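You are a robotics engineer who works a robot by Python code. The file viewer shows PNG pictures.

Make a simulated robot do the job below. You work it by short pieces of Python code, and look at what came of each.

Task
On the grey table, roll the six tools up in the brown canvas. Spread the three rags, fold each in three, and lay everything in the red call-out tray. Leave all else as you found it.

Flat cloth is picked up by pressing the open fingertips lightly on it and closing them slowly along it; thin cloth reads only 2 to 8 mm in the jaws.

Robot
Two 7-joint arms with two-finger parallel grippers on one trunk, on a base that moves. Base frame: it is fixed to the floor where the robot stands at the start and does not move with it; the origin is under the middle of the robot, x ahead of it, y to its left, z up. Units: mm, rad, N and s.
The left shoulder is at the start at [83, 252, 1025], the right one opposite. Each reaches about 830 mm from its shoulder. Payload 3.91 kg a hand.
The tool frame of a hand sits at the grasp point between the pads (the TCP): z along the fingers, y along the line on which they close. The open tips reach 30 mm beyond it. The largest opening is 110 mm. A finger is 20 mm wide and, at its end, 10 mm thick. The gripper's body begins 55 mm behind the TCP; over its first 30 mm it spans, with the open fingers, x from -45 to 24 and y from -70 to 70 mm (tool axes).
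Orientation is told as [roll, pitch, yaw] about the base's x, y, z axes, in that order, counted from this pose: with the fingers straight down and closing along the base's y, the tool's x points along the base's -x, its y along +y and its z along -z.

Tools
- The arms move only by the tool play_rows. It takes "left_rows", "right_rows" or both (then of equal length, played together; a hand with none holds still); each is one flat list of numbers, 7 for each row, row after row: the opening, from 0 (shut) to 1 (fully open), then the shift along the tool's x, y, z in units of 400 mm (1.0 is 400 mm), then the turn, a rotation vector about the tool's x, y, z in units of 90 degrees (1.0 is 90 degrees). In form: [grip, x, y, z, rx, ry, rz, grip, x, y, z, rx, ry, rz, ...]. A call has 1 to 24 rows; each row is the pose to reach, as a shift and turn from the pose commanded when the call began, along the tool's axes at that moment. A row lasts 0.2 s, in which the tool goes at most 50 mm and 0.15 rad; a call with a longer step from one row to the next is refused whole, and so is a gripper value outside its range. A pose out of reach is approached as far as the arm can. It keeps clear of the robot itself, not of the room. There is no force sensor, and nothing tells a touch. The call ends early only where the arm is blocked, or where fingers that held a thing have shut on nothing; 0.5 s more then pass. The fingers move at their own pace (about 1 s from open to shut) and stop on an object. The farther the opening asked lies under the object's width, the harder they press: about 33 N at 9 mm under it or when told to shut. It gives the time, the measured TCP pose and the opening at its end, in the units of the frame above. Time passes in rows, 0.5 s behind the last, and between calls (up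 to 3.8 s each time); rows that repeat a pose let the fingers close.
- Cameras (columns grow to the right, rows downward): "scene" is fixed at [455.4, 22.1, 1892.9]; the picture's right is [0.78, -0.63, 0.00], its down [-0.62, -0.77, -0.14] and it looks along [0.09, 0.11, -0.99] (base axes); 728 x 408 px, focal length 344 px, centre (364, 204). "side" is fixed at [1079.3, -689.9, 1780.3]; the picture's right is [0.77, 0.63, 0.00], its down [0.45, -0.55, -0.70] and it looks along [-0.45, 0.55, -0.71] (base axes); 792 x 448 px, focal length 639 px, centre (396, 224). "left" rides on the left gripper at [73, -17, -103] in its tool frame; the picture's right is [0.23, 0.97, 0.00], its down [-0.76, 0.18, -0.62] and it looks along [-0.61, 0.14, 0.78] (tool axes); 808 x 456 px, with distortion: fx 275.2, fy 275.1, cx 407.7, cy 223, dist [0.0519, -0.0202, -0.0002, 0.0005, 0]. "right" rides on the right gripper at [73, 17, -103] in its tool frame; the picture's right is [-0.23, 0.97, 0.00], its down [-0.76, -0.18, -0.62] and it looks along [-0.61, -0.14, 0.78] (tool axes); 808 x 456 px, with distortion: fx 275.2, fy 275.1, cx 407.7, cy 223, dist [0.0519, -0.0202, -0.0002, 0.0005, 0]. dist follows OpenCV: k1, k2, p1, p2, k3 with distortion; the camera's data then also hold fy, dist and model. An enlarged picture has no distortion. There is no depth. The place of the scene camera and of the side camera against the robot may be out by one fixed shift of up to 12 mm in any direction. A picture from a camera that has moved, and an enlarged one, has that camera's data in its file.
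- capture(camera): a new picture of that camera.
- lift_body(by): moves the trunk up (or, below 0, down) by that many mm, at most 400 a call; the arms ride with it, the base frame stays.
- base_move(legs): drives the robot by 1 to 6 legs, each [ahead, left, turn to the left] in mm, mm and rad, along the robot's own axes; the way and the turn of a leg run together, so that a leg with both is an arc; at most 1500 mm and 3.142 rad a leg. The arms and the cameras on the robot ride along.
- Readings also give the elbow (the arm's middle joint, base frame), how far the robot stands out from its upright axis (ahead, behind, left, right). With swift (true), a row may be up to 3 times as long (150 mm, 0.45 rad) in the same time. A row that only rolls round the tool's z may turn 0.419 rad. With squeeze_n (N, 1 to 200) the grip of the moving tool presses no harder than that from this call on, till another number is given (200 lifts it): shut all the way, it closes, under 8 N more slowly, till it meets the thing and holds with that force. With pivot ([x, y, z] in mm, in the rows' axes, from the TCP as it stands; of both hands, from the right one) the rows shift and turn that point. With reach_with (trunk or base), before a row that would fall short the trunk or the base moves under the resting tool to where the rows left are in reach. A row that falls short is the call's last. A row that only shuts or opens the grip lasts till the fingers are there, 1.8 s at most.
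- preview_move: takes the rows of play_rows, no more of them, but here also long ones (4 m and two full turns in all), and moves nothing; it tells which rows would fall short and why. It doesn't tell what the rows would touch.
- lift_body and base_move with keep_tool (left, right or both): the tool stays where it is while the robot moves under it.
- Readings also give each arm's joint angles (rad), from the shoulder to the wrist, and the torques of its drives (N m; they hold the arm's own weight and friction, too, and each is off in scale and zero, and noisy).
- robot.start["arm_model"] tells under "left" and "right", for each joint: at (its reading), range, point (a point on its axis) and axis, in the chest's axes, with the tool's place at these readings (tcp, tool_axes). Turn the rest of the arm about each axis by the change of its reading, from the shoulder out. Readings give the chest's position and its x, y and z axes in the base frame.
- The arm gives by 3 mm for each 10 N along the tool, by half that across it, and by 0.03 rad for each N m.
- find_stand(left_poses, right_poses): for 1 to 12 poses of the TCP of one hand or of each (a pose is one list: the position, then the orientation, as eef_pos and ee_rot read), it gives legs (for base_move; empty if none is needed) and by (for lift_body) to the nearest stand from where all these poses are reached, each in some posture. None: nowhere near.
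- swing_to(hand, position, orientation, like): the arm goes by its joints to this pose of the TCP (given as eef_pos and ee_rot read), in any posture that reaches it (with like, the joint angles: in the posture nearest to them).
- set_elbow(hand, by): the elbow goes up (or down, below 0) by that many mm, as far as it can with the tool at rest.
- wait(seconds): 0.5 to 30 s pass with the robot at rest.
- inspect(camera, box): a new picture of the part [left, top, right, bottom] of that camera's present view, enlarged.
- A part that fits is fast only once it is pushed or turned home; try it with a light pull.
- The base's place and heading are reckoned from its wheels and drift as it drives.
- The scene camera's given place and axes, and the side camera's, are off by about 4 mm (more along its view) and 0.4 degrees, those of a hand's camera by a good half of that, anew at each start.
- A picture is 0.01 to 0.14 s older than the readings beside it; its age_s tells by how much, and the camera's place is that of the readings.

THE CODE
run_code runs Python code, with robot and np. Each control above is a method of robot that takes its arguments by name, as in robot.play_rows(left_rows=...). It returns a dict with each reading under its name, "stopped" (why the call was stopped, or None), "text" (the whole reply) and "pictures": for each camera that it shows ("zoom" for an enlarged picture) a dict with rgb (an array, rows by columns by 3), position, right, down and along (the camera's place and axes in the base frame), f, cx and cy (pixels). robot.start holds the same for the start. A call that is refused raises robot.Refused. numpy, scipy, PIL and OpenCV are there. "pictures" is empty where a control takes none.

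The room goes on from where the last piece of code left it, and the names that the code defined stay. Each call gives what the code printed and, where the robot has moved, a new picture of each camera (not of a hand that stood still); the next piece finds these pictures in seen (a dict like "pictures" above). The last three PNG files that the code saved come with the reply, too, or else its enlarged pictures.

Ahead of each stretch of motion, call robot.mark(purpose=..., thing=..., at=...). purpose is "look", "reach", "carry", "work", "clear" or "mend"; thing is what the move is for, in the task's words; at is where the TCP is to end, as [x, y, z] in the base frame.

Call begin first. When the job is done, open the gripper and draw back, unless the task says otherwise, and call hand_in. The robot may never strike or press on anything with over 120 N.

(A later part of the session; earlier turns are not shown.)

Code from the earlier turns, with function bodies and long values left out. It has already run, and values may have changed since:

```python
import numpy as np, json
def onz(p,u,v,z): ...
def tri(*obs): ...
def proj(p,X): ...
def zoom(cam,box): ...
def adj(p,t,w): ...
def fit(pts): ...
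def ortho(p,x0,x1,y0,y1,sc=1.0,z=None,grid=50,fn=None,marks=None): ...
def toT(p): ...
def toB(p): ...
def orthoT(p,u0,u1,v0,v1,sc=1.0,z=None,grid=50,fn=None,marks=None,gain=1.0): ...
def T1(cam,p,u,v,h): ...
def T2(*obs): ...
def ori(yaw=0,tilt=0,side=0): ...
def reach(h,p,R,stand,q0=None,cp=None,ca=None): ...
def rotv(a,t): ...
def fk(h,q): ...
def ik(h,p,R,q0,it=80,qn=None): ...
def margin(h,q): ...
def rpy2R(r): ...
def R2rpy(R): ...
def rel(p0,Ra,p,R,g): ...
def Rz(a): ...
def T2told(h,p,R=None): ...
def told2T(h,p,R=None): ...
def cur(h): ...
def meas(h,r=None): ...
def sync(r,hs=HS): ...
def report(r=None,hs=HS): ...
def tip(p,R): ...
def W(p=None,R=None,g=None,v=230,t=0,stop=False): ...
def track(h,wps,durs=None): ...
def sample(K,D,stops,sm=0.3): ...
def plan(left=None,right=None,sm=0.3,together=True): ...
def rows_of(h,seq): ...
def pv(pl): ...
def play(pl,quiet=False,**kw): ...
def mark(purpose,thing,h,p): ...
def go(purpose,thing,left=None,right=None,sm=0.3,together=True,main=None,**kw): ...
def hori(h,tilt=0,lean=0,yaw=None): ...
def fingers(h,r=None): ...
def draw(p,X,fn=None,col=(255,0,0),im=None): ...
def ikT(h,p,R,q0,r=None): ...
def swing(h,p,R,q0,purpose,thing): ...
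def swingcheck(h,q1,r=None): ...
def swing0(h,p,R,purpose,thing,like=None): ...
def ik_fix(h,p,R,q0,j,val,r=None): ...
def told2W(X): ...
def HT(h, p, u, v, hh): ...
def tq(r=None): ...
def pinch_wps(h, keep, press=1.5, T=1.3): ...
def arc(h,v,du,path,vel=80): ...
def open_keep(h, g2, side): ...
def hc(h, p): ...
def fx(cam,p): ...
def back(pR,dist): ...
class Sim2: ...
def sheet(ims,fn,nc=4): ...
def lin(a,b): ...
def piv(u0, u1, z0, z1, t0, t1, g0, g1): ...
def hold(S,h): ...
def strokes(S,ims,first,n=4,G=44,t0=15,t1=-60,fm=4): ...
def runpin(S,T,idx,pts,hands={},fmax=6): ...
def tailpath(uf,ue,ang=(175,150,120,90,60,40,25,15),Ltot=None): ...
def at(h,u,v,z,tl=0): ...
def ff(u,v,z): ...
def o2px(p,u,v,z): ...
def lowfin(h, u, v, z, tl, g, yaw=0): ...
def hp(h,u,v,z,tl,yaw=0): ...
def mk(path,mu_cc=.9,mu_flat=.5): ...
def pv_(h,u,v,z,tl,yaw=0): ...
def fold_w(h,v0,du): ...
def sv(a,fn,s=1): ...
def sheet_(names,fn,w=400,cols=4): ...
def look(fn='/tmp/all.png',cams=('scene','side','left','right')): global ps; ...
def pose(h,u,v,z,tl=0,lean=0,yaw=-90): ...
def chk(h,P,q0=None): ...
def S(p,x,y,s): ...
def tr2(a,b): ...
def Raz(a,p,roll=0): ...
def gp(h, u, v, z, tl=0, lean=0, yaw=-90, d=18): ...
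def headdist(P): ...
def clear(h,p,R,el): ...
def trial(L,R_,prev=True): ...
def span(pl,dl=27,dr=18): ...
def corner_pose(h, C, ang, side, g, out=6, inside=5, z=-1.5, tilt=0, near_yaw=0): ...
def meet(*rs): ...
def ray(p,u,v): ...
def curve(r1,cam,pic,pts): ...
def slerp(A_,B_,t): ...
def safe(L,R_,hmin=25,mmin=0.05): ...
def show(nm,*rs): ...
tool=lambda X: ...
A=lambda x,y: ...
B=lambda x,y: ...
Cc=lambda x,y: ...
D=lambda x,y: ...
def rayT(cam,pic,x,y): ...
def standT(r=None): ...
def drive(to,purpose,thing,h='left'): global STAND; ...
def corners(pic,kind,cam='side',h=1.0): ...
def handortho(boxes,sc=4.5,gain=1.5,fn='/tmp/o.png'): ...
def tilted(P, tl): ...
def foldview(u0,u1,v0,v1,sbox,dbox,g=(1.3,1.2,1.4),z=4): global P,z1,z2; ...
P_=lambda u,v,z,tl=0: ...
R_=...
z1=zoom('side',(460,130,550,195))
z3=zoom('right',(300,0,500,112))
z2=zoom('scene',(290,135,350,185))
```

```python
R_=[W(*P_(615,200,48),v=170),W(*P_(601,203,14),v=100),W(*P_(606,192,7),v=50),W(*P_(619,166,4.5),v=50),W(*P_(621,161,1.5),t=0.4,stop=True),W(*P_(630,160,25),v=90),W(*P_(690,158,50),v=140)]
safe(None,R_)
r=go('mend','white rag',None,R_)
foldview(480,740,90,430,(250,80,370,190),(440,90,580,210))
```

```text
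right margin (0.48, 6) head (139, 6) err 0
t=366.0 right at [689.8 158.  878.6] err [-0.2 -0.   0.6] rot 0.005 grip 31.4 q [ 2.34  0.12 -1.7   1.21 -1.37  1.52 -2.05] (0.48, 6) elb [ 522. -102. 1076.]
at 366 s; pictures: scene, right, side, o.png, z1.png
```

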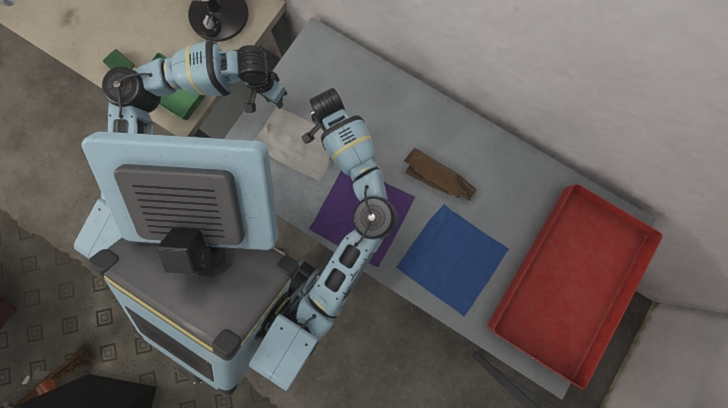

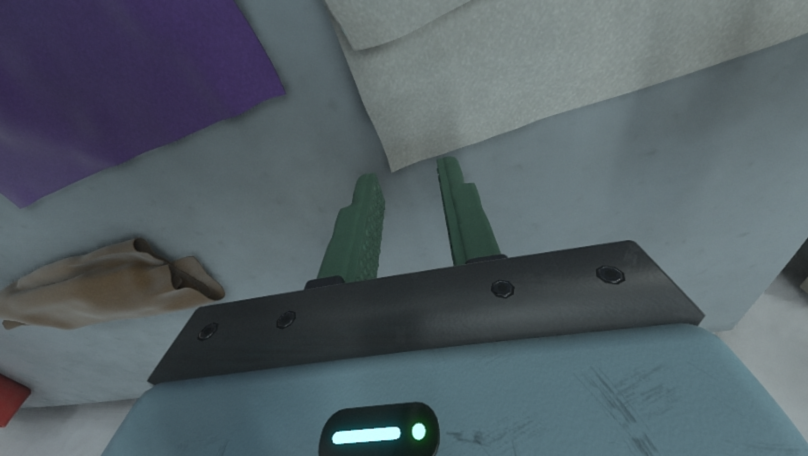

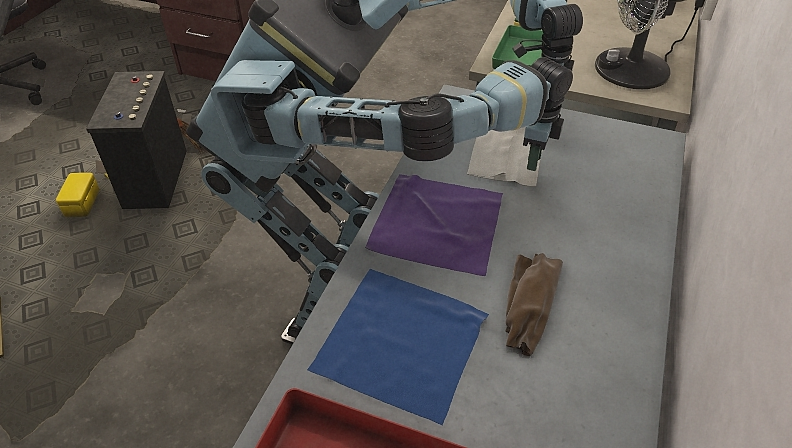

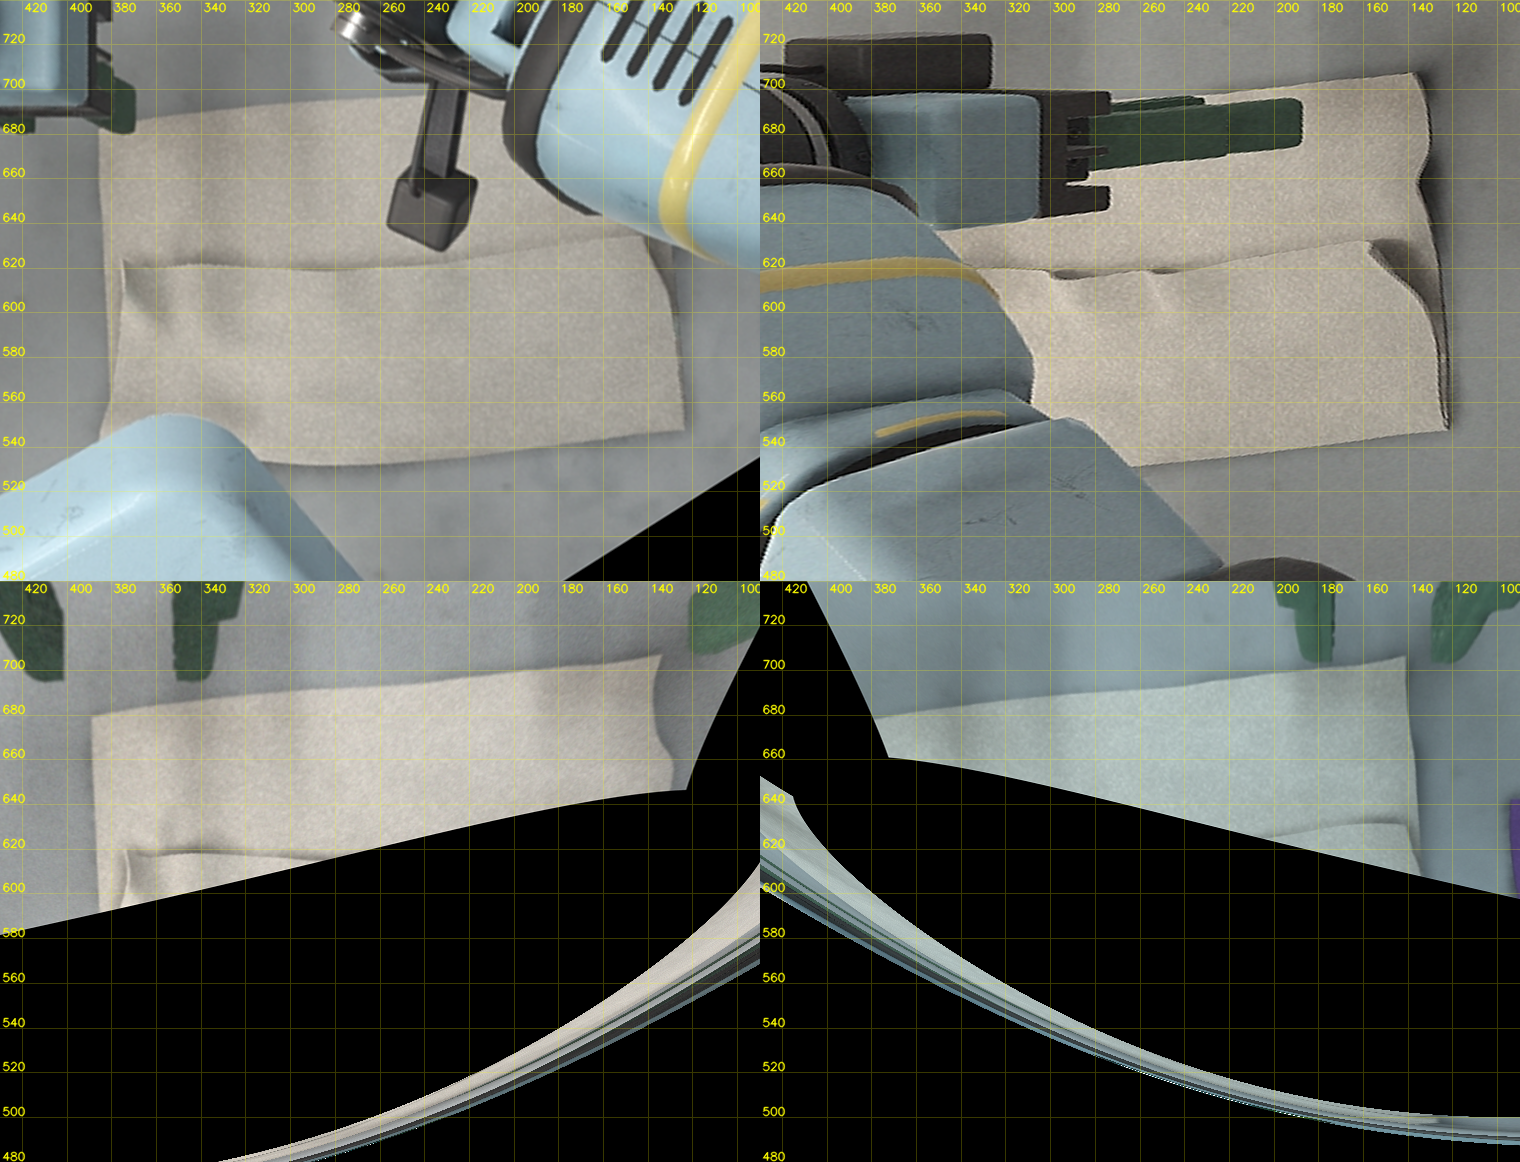

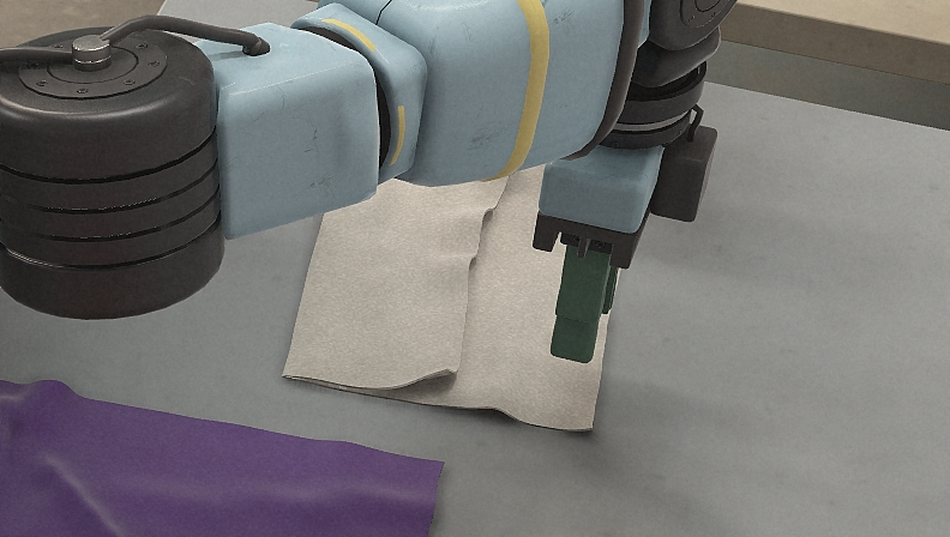

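```python
handortho({'left':(670,360),'right':(690,160)})
for tl in (-30,-40,-50,-60):
    for h,u,v in (('left',588,362),('right',603,160)):
        for ln in (0,-12,12):
            P=pose(h,u,v,46,tl,ln,0); print(h,tl,ln,chk(h,P)[1])
```

```text
left -30 0 q [ 2.28  0.9  -1.66  2.35  1.09 -1.45  1.47] m (0.17, 4) err 0 0.00 elb [ 402.  661. 1050.] wr [ 478.  362. 1035.]
left -30 -12 q [ 2.39  0.73 -1.8   2.3   1.12 -1.61  1.62] m (0.21, 4) err 0 0.00 elb [ 438.  618. 1079.] wr [ 480.  316. 1030.]
left -30 12 q [ 2.19  1.06 -1.58  2.35  1.13 -1.22  1.3 ] m (0.16, 4) err 0 0.00 elb [ 362.  693. 1030.] wr [ 480.  408. 1030.]
right -30 0 q [ 2.42  0.24 -1.77  2.01 -1.92  1.46 -1.31] m (0.51, 4) err 0 0.00 elb [ 515. -141. 1099.] wr [ 493.  160. 1035.]
right -30 -12 q [ 2.48  0.08 -1.84  1.87 -1.8   1.58 -1.28] m (0.43, 6) err 0 0.00 elb [ 513.  -90. 1118.] wr [ 495.  206. 1030.]
right -30 12 q [ 2.34  0.39 -1.72  2.11 -2.04  1.31 -1.37] m (0.41, 4) err 0 0.00 elb [ 509. -191. 1073.] wr [ 495.  114. 1030.]
left -40 0 q [ 2.24  0.92 -1.7   2.45  0.84 -1.47  1.58] m (0.06, 4) err 0 0.00 elb [ 398.  666. 1039.] wr [ 447.  362. 1013.]
left -40 -12 q [ 2.37  0.72 -1.85  2.4   0.9  -1.66  1.75] m (0.11, 4) err 0 0.00 elb [ 439.  618. 1072.] wr [ 450.  316. 1009.]
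left -40 12 q [ 2.14  1.1  -1.61  2.46  0.86 -1.19  1.41] m (0.05, 4) err 0 0.00 elb [ 351.  700. 1021.] wr [ 450.  408. 1009.]
right -40 0 q [ 2.44  0.2  -1.84  2.1  -2.11  1.5  -1.15] m (0.42, 4) err 0 0.00 elb [ 515. -130. 1104.] wr [ 462.  160. 1013.]
right -40 -12 q [ 2.5   0.04 -1.9   1.96 -1.95  1.61 -1.12] m (0.39, 6) err 0 0.00 elb [ 511.  -77. 1123.] wr [ 465.  206. 1009.]
right -40 12 q [ 2.35  0.37 -1.79  2.2  -2.26  1.36 -1.23] m (0.31, 4) err 0 0.00 elb [ 511. -184. 1075.] wr [ 465.  114. 1009.]
left -50 0 q [ 2.17  0.93 -1.76  2.53  0.55 -1.52  1.66] m (-0.02, 4) err 0 0.00 elb [ 396.  668. 1022.] wr [419. 362. 985.]
left -50 -12 q [ 2.33  0.71 -1.92  2.47  0.66 -1.74  1.87] m (0.04, 4) err 0 0.00 elb [ 444.  614. 1061.] wr [423. 316. 982.]
left -50 12 q [ 2.07  1.12 -1.66  2.54  0.54 -1.19  1.51] m (-0.02, 4) err 0 0.00 elb [ 342.  704. 1007.] wr [423. 408. 982.]
right -50 0 q [ 2.47  0.14 -1.94  2.16 -2.28  1.57 -1.  ] m (0.35, 4) err 0 0.00 elb [ 515. -110. 1111.] wr [434. 160. 985.]
right -50 -12 q [ 2.52 -0.02 -1.97  2.02 -2.08  1.67 -0.96] m (0.34, 6) err 0 0.00 elb [ 508.  -58. 1127.] wr [438. 206. 982.]
right -50 12 q [ 2.37  0.32 -1.89  2.27 -2.48  1.44 -1.09] m (0.25, 4) err 0 0.00 elb [ 514. -169. 1078.] wr [438. 114. 982.]
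left -60 0 q [ 2.07  0.93 -1.8   2.58  0.23 -1.59  1.71] m (-0.07, 4) err 0 0.00 elb [394. 668. 997.] wr [397. 362. 954.]
left -60 -12 q [ 2.26  0.68 -1.99  2.52  0.39 -1.85  1.94] m (-0.0, 4) err 0 0.00 elb [ 450.  608. 1039.] wr [402. 316. 952.]
left -60 12 q [ 1.96  1.14 -1.7   2.58  0.2  -1.21  1.59] m (-0.07, 4) err 0 0.00 elb [335. 707. 989.] wr [402. 408. 952.]
right -60 0 q [ 2.5   0.05 -2.06  2.2  -2.42  1.66 -0.83] m (0.32, 4) err 0 0.00 elb [ 513.  -81. 1118.] wr [412. 160. 954.]
right -60 -12 q [ 2.54 -0.1  -2.06  2.05 -2.19  1.75 -0.8 ] m (0.26, 6) err 0 0.00 elb [ 503.  -32. 1128.] wr [417. 206. 952.]
right -60 12 q [ 2.41  0.24 -2.03  2.3  -2.68  1.54 -0.94] m (0.19, 5) err 0 0.00 elb [ 517. -143. 1088.] wr [417. 114. 952.]
at 366 s; pictures: o.png
```

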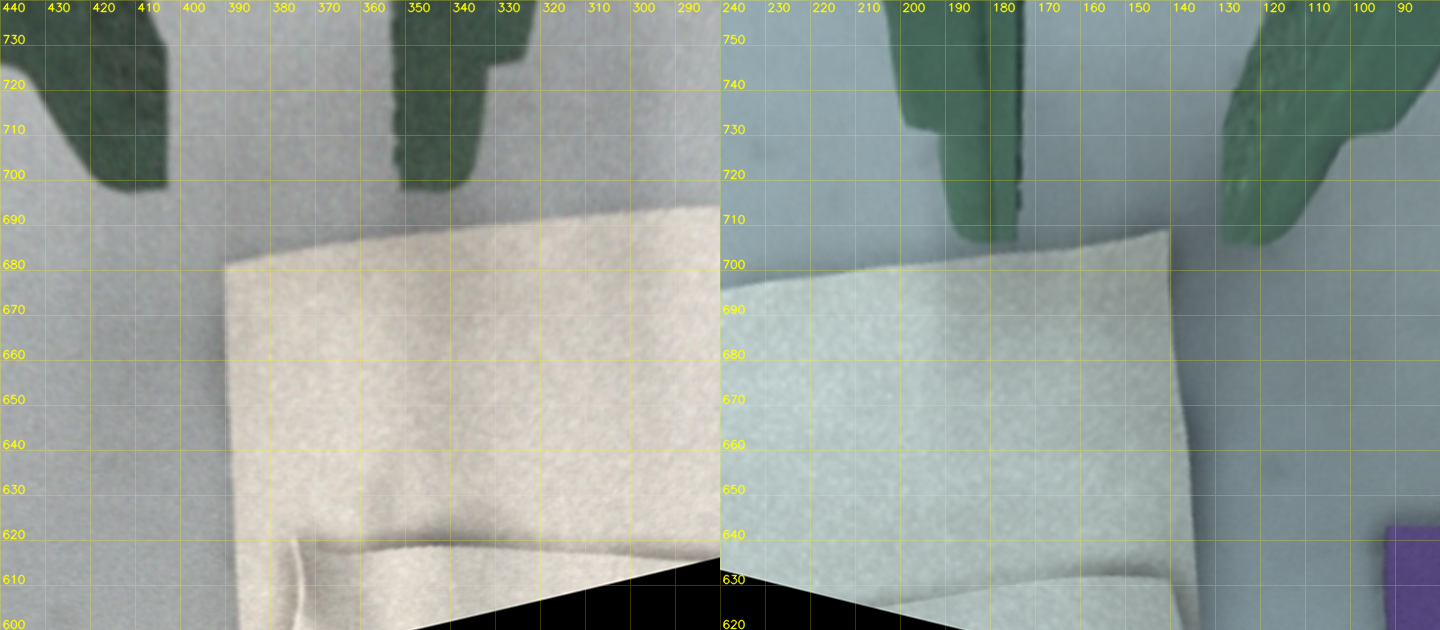

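```python
def pinchpath(h,C,ang,side,g=31,out=7,inside=6,tilt=0,pre=True,near_yaw=0):
    p,R,e=corner_pose(h,C,ang,side,g,out,inside,-1,1,near_yaw)
    if tilt: p,R=tilted((p,R),tilt)
    w=[W(p+[0,0,16],R,g,v=140)] if pre else []
    return w+[W(p,R,g,v=45,stop=True),W(p+e*12+[0,0,-0.5],R,0,t=1.4,stop=True)],(p+e*12+30*R[:,2],R,e)
L,pL=pinchpath('left',(681,389),-82,-1); R_,pR=pinchpath('right',(707,140),96,1)
print(pL[0],pR[0]); safe(L,R_)
r=go('reach','white rag',L,R_,squeeze_n=30)
```

```text
[679.86 354.   797.  ] [697.43 173.68 797.  ]
left margin (0.44, 6) head (237, 6) err 0
right margin (0.48, 2) head (160, 7) err 0
t=369.9 left at [679.4 355.9 828.9] err [-0.4  1.3  2.4] rot 0.009 grip 2.3 q [ 2.23  0.6  -1.68  1.53  1.63 -1.48  1.04] (0.53, 6) elb [ 467.  582. 1041.]
t=369.9 right at [696.7 173.6 827.4] err [-0.7  0.4  0.9] rot 0.004 grip 0.0 q [ 2.26  0.06 -1.75  1.13 -1.4   1.44 -2.17] (0.47, 2) elb [ 526.  -83. 1049.]
at 370 s; pictures: scene, right, left, side
```

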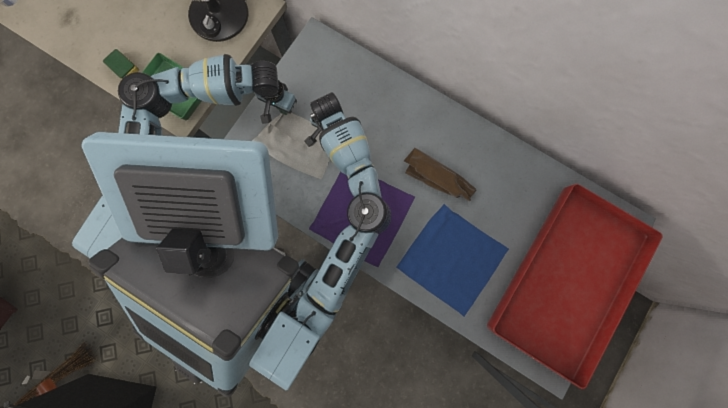

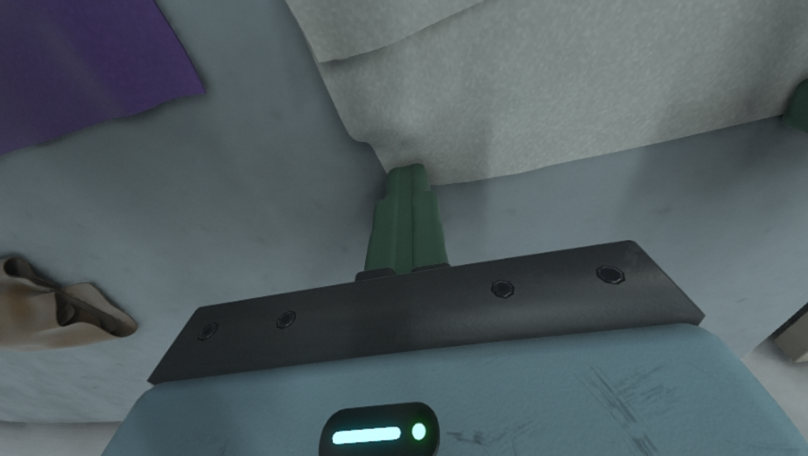

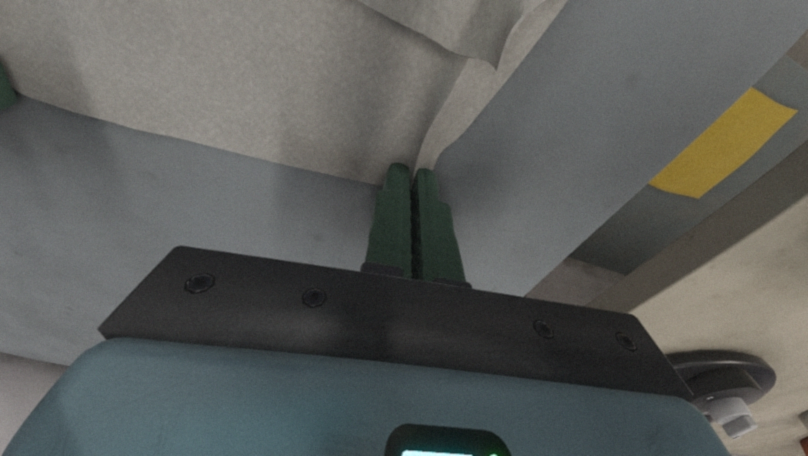

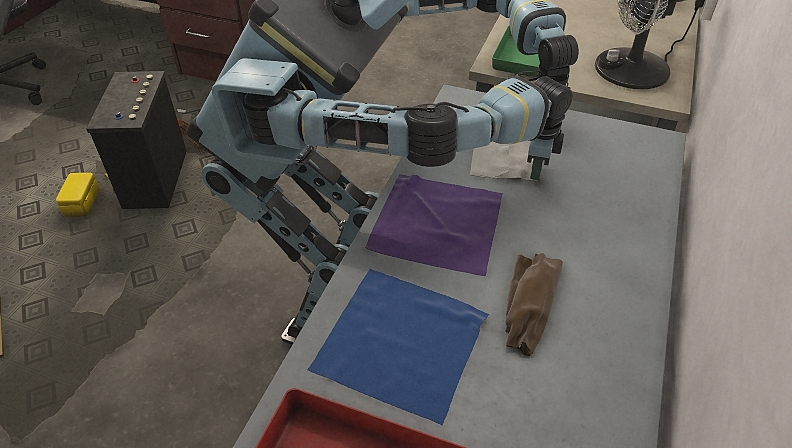

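```python
z3=zoom('right',(280,60,540,230)); z1=zoom('side',(480,130,570,195))
sv(np.clip(z3['rgb']*1.6,0,255),'/tmp/z3.png',1.4); sv(np.clip(z1['rgb']*1.3,0,255),'/tmp/z1.png',1.4)
handortho({'left':(660,350),'right':(670,170)})
```

```text
at 370 s; pictures: z3.png, z1.png, o.png
```

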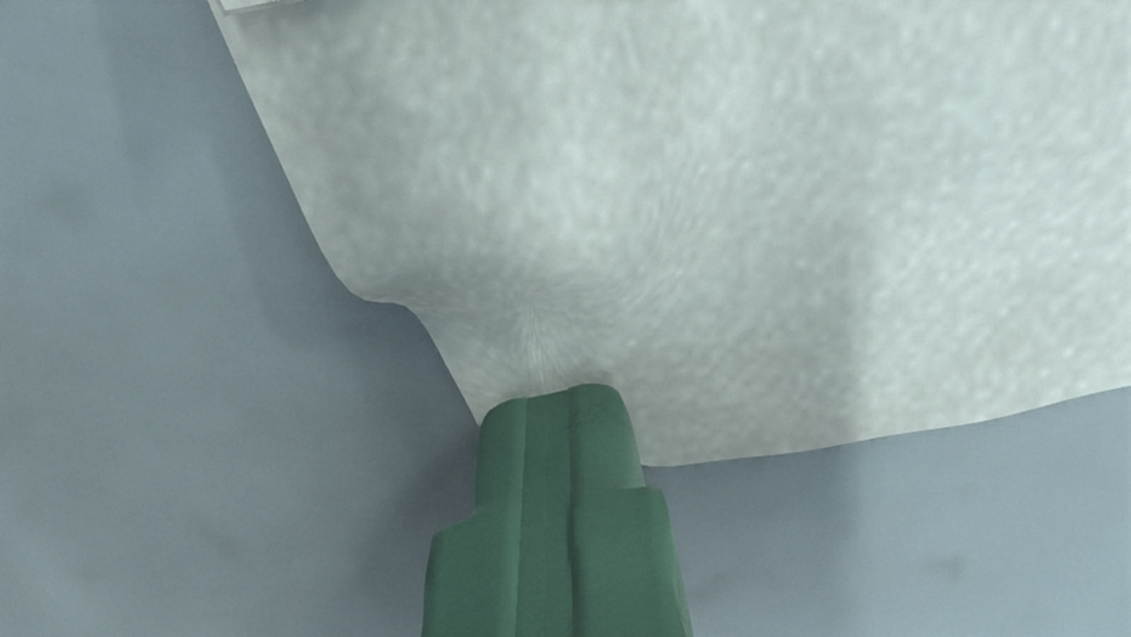

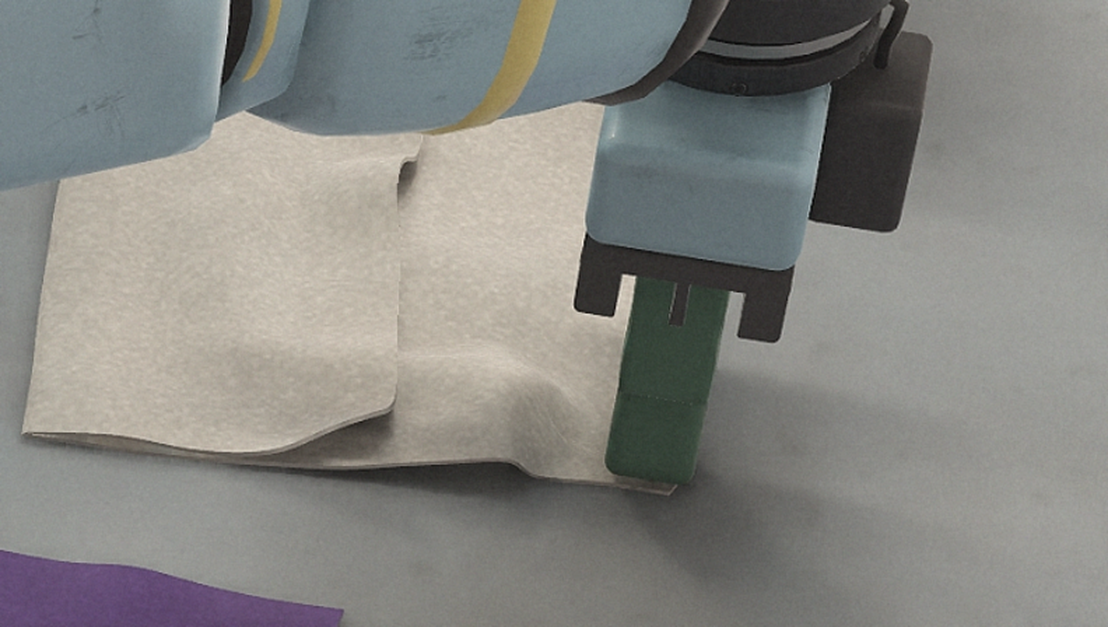

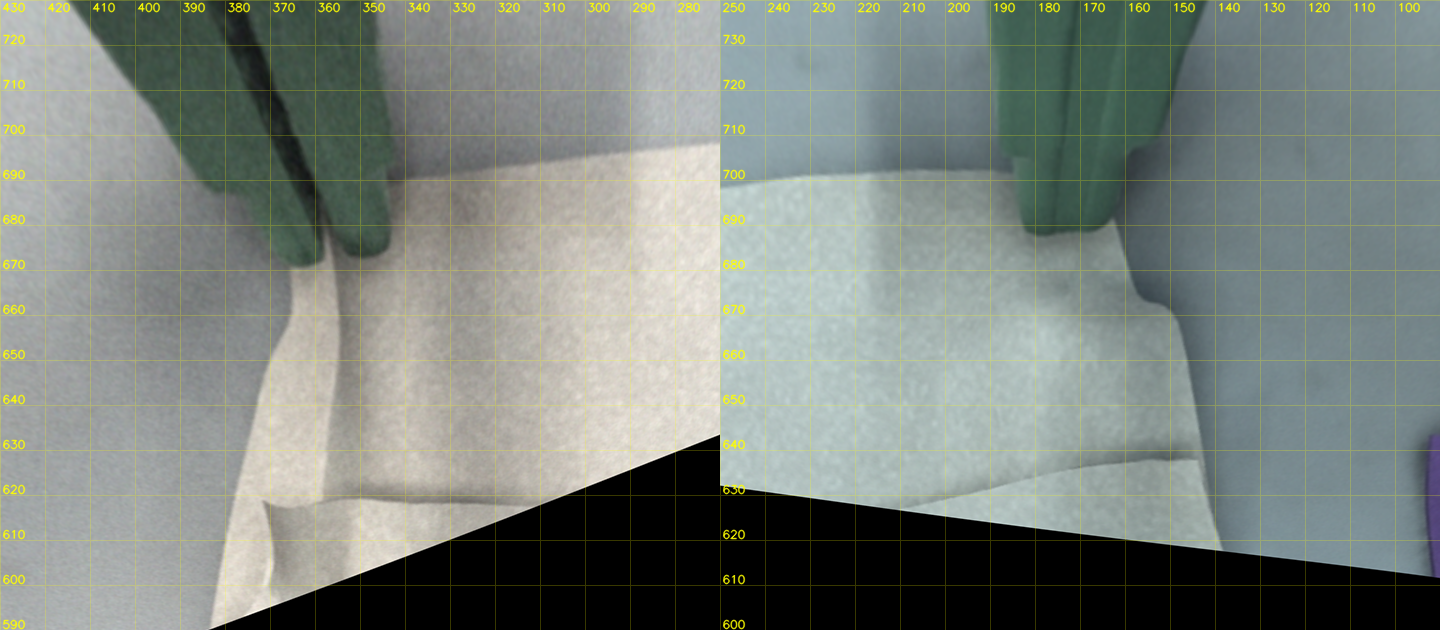

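```python
p,R,e=corner_pose('right',(703,161),93,1,32,7,6,-1,1,0)
p0,R0_,_=cur('right')
r=go('mend','white rag',None,[W(p0+[0,0,9],R0_,0,v=50),W(p+[0,0,18],R,32,t=0.7)])
handortho({'right':(680,180)},sc=5)
```

```text
t=372.0 right at [695.7 183.8 844.8] err [-0.2  0.6 -0.2] rot 0.006 grip 31.5 q [ 2.29  0.04 -1.74  1.11 -1.38  1.47 -2.12] (0.44, 2) elb [ 524.  -74. 1057.]
at 372 s; pictures: scene, right, side, o.png
```

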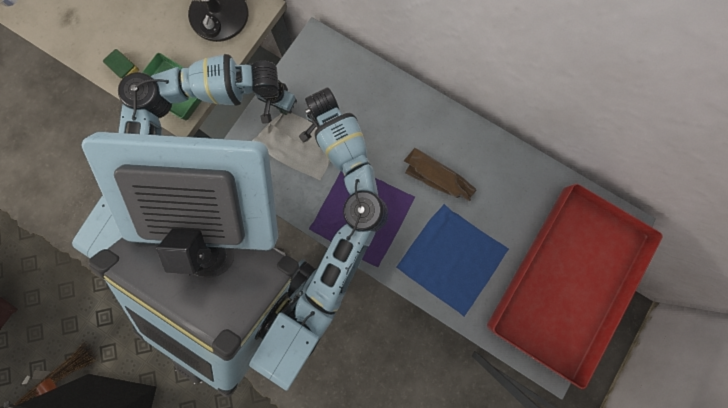

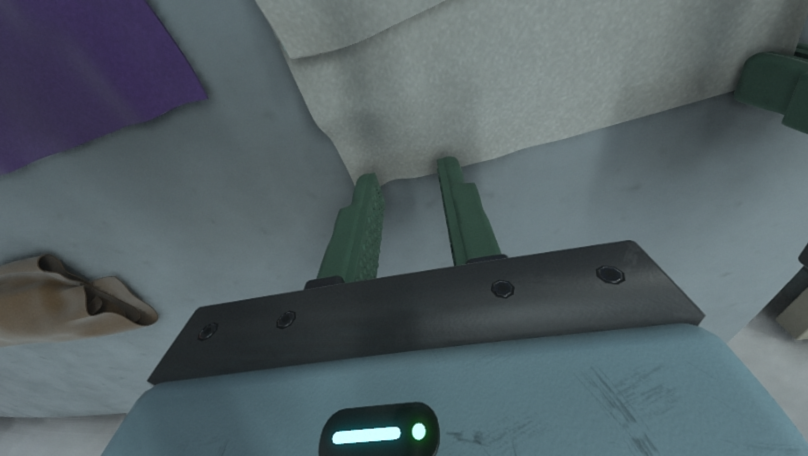

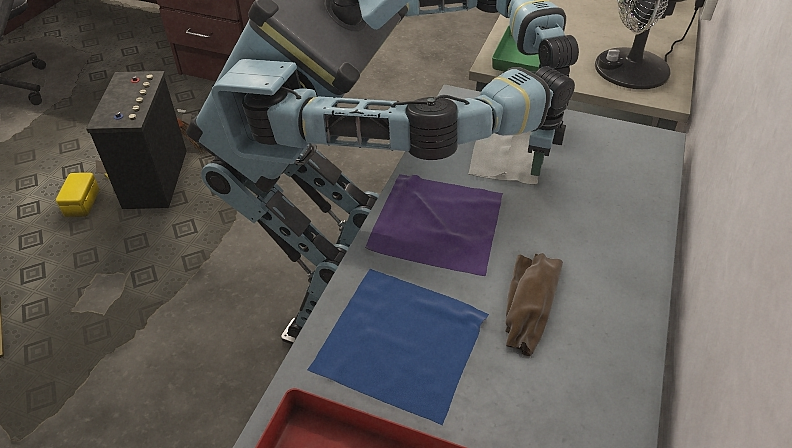

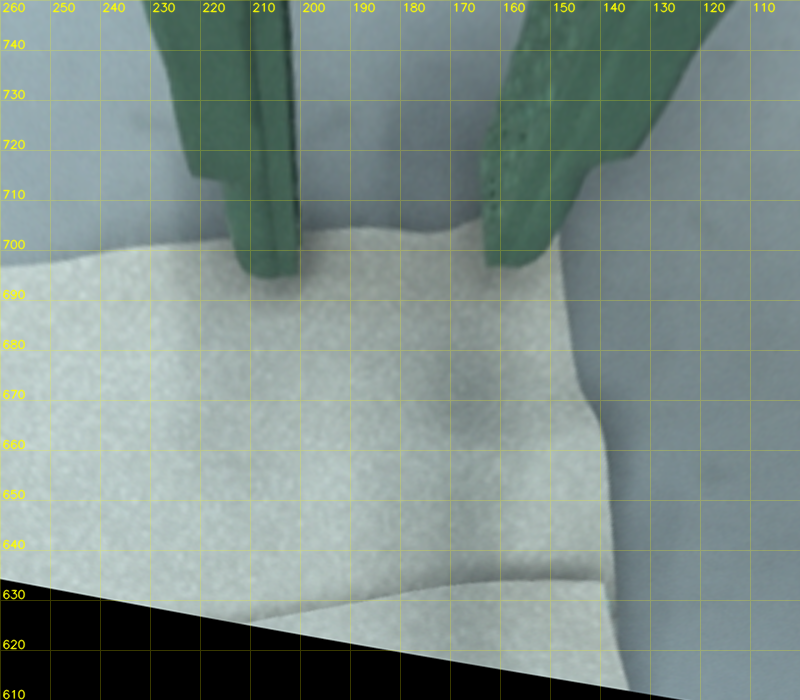

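```python
p,R,e=corner_pose('right',(706,149),94,1,36,6,7,-2.5,1,0)
r=go('mend','white rag',None,[W(p+[0,0,9],R,36,v=45),W(p,R,36,v=40,stop=True),W(p+e*14+[0,0,-0.5],R,0,t=1.6,stop=True)],squeeze_n=30)
pR=(p+e*14+30*R[:,2],R,e); print(pR[0])
```

```text
t=375.8 right at [696.8 185.9 827. ] err [0.4 0.  2. ] rot 0.005 grip 2.5 q [ 2.26  0.03 -1.74  1.1  -1.4   1.44 -2.14] (0.43, 2) elb [ 525.  -72. 1047.]
[696.37 186.42 795.5 ]
at 376 s; pictures: scene, right, side
```

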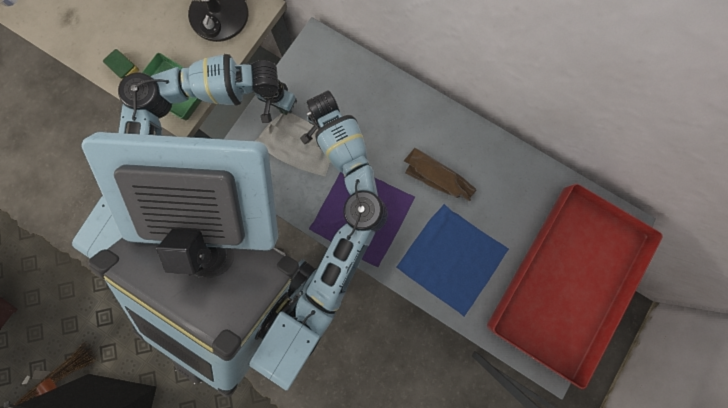

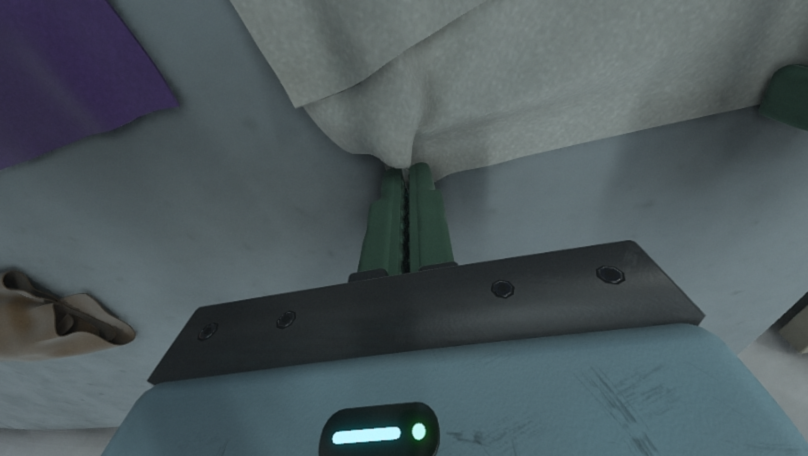

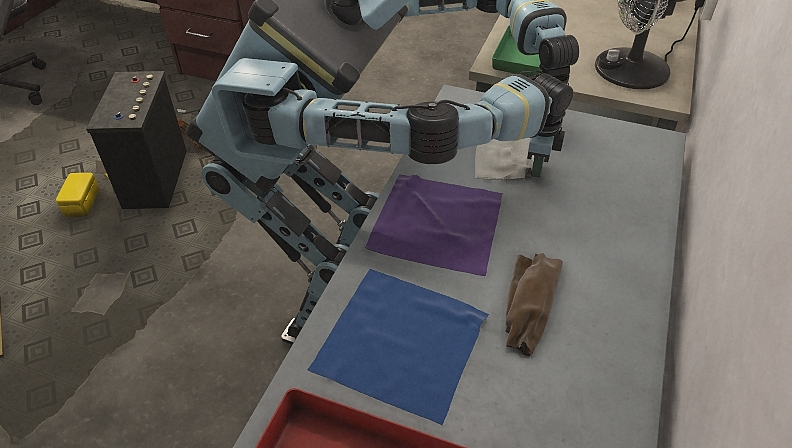

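```python
foldview(480,740,90,430,(250,80,370,190),(440,90,580,210))
z3=zoom('right',(240,40,540,230)); sv(np.clip(z3['rgb']*1.6,0,255),'/tmp/z3.png',1.4)
```

```text
at 376 s; pictures: o.png, z1.png, z3.png
```

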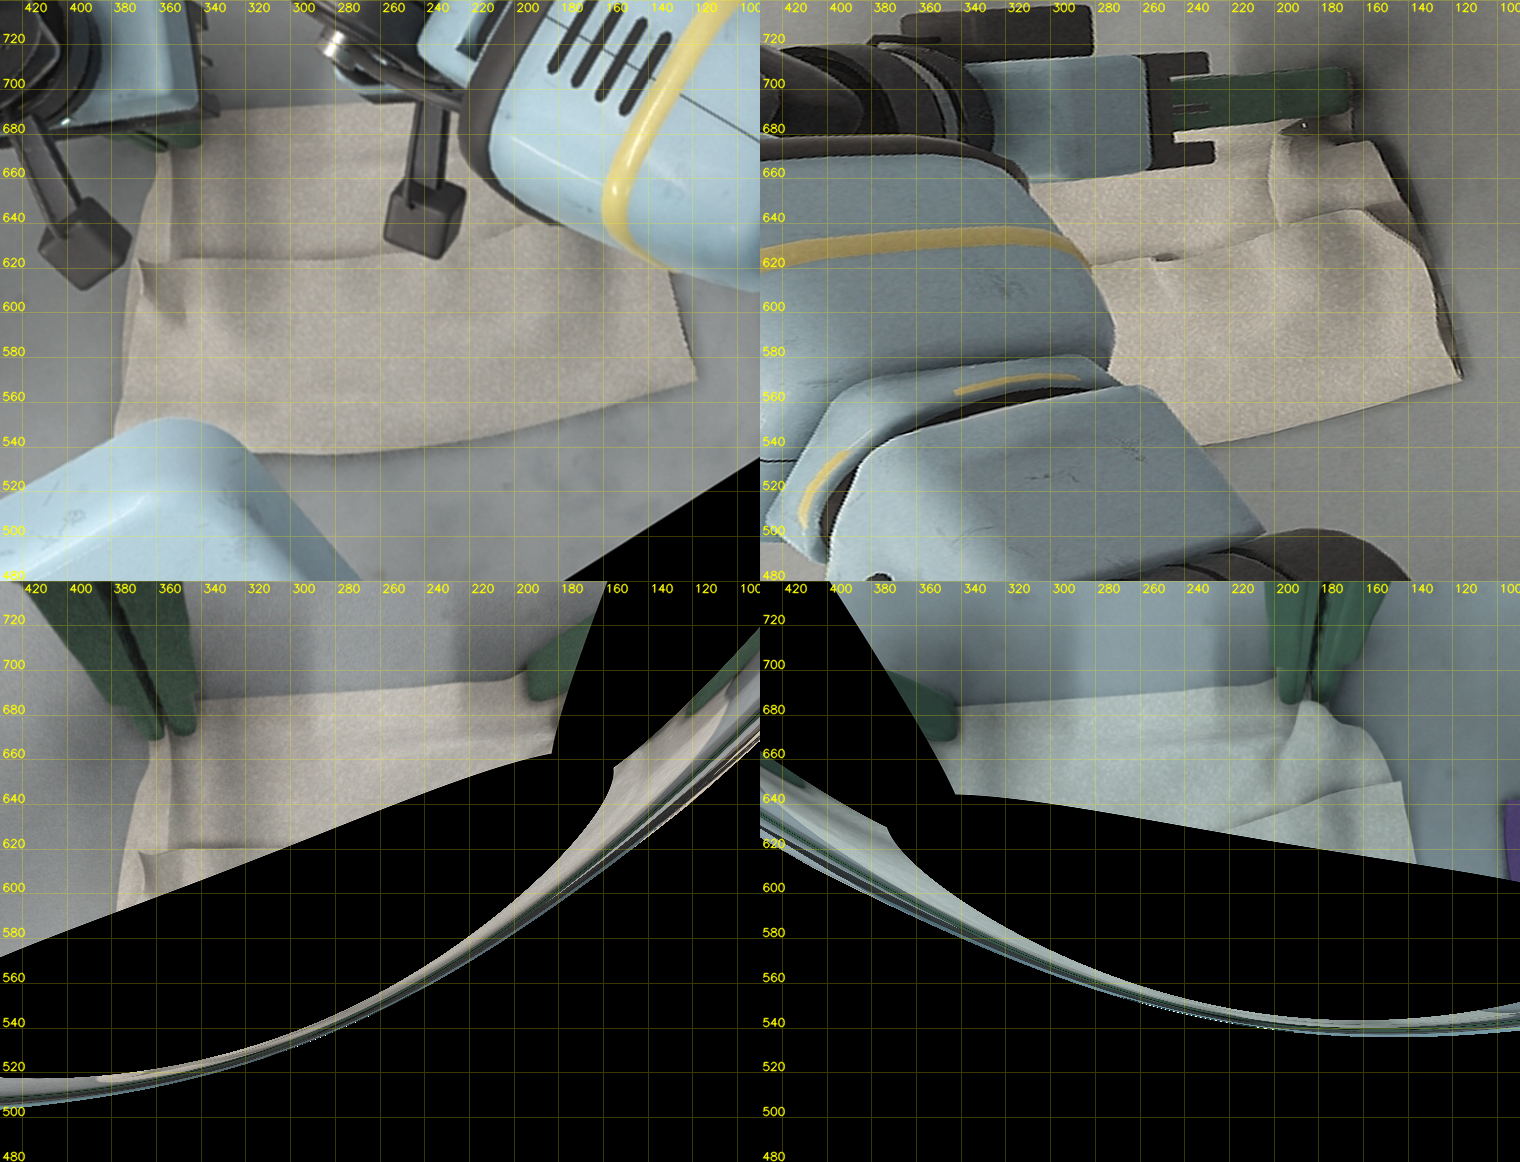

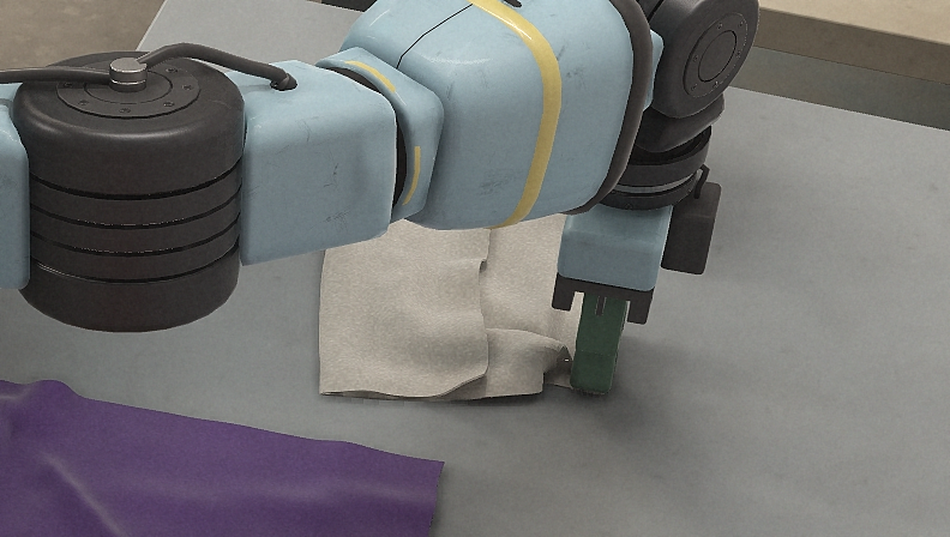

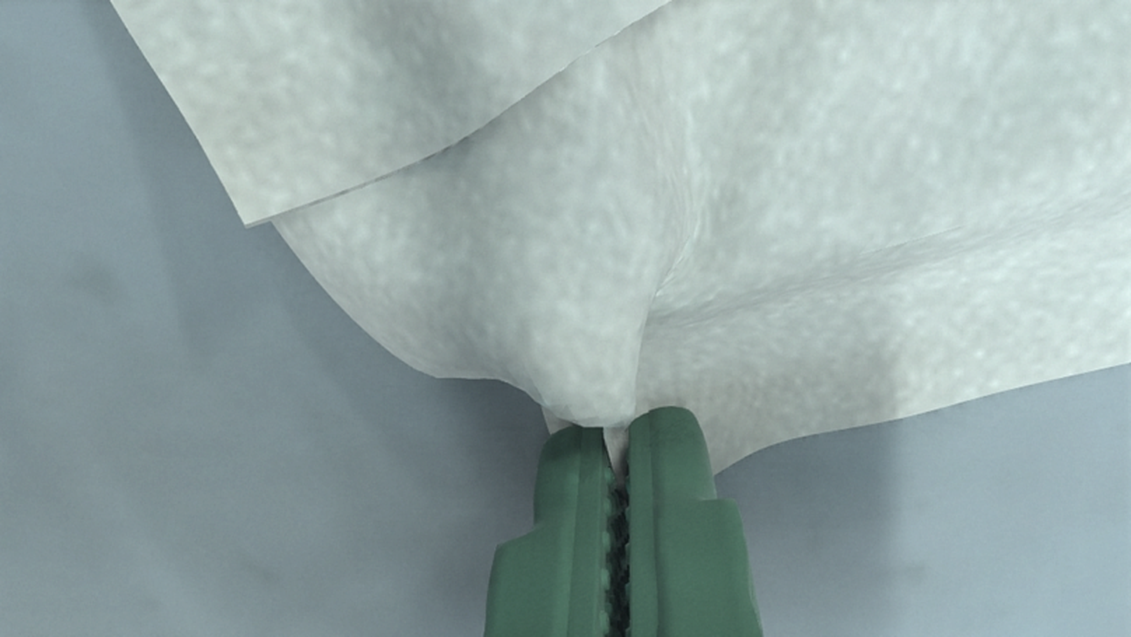

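```python
L=[W(*pose('left',674,353,18,-5,0,4),v=70),W(*pose('left',645,348,46,-24,-5,3),v=90),W(*pose('left',612,345,52,-42,-10,2),v=80),W(*pose('left',592,344,45,-49,-12,2),v=60)]
R_=[W(*pose('right',694,184,20,-6,0,4),v=70),W(*pose('right',662,177,50,-28,0,5),v=90),W(*pose('right',628,173,56,-50,0,6),v=80),W(*pose('right',606,172,48,-60,0,6),v=60)]
pl=safe(L,R_,mmin=0.03); print(span(pl,27,27))
r=go('work','white rag',L,R_)
foldview(480,740,90,430,(250,80,370,190),(440,90,580,210))
```

```text
left margin (0.08, 4) head (195, 4) err 0
right margin (0.35, 6) head (93, 6) err 0
[169. 170. 170. 171. 171. 172. 172. 172. 172. 172. 172. 172.]
t=378.6 left at [569.4 337.8 862.7] err [-0.4  0.   0.4] rot 0.003 grip 2.3 q [ 2.33  0.64 -1.89  2.43  0.71 -1.75  1.92] (0.08, 4) elb [ 456.  596. 1061.]
t=378.6 right at [579.9 172.6 860.8] err [-0.1  0.6 -0.2] rot 0.007 grip 2.5 q [ 2.53  0.01 -2.06  2.16 -2.39  1.62 -0.93] (0.35, 4) elb [ 509.  -69. 1126.]
at 379 s; pictures: scene, right, left, side, o.png, z1.png
```

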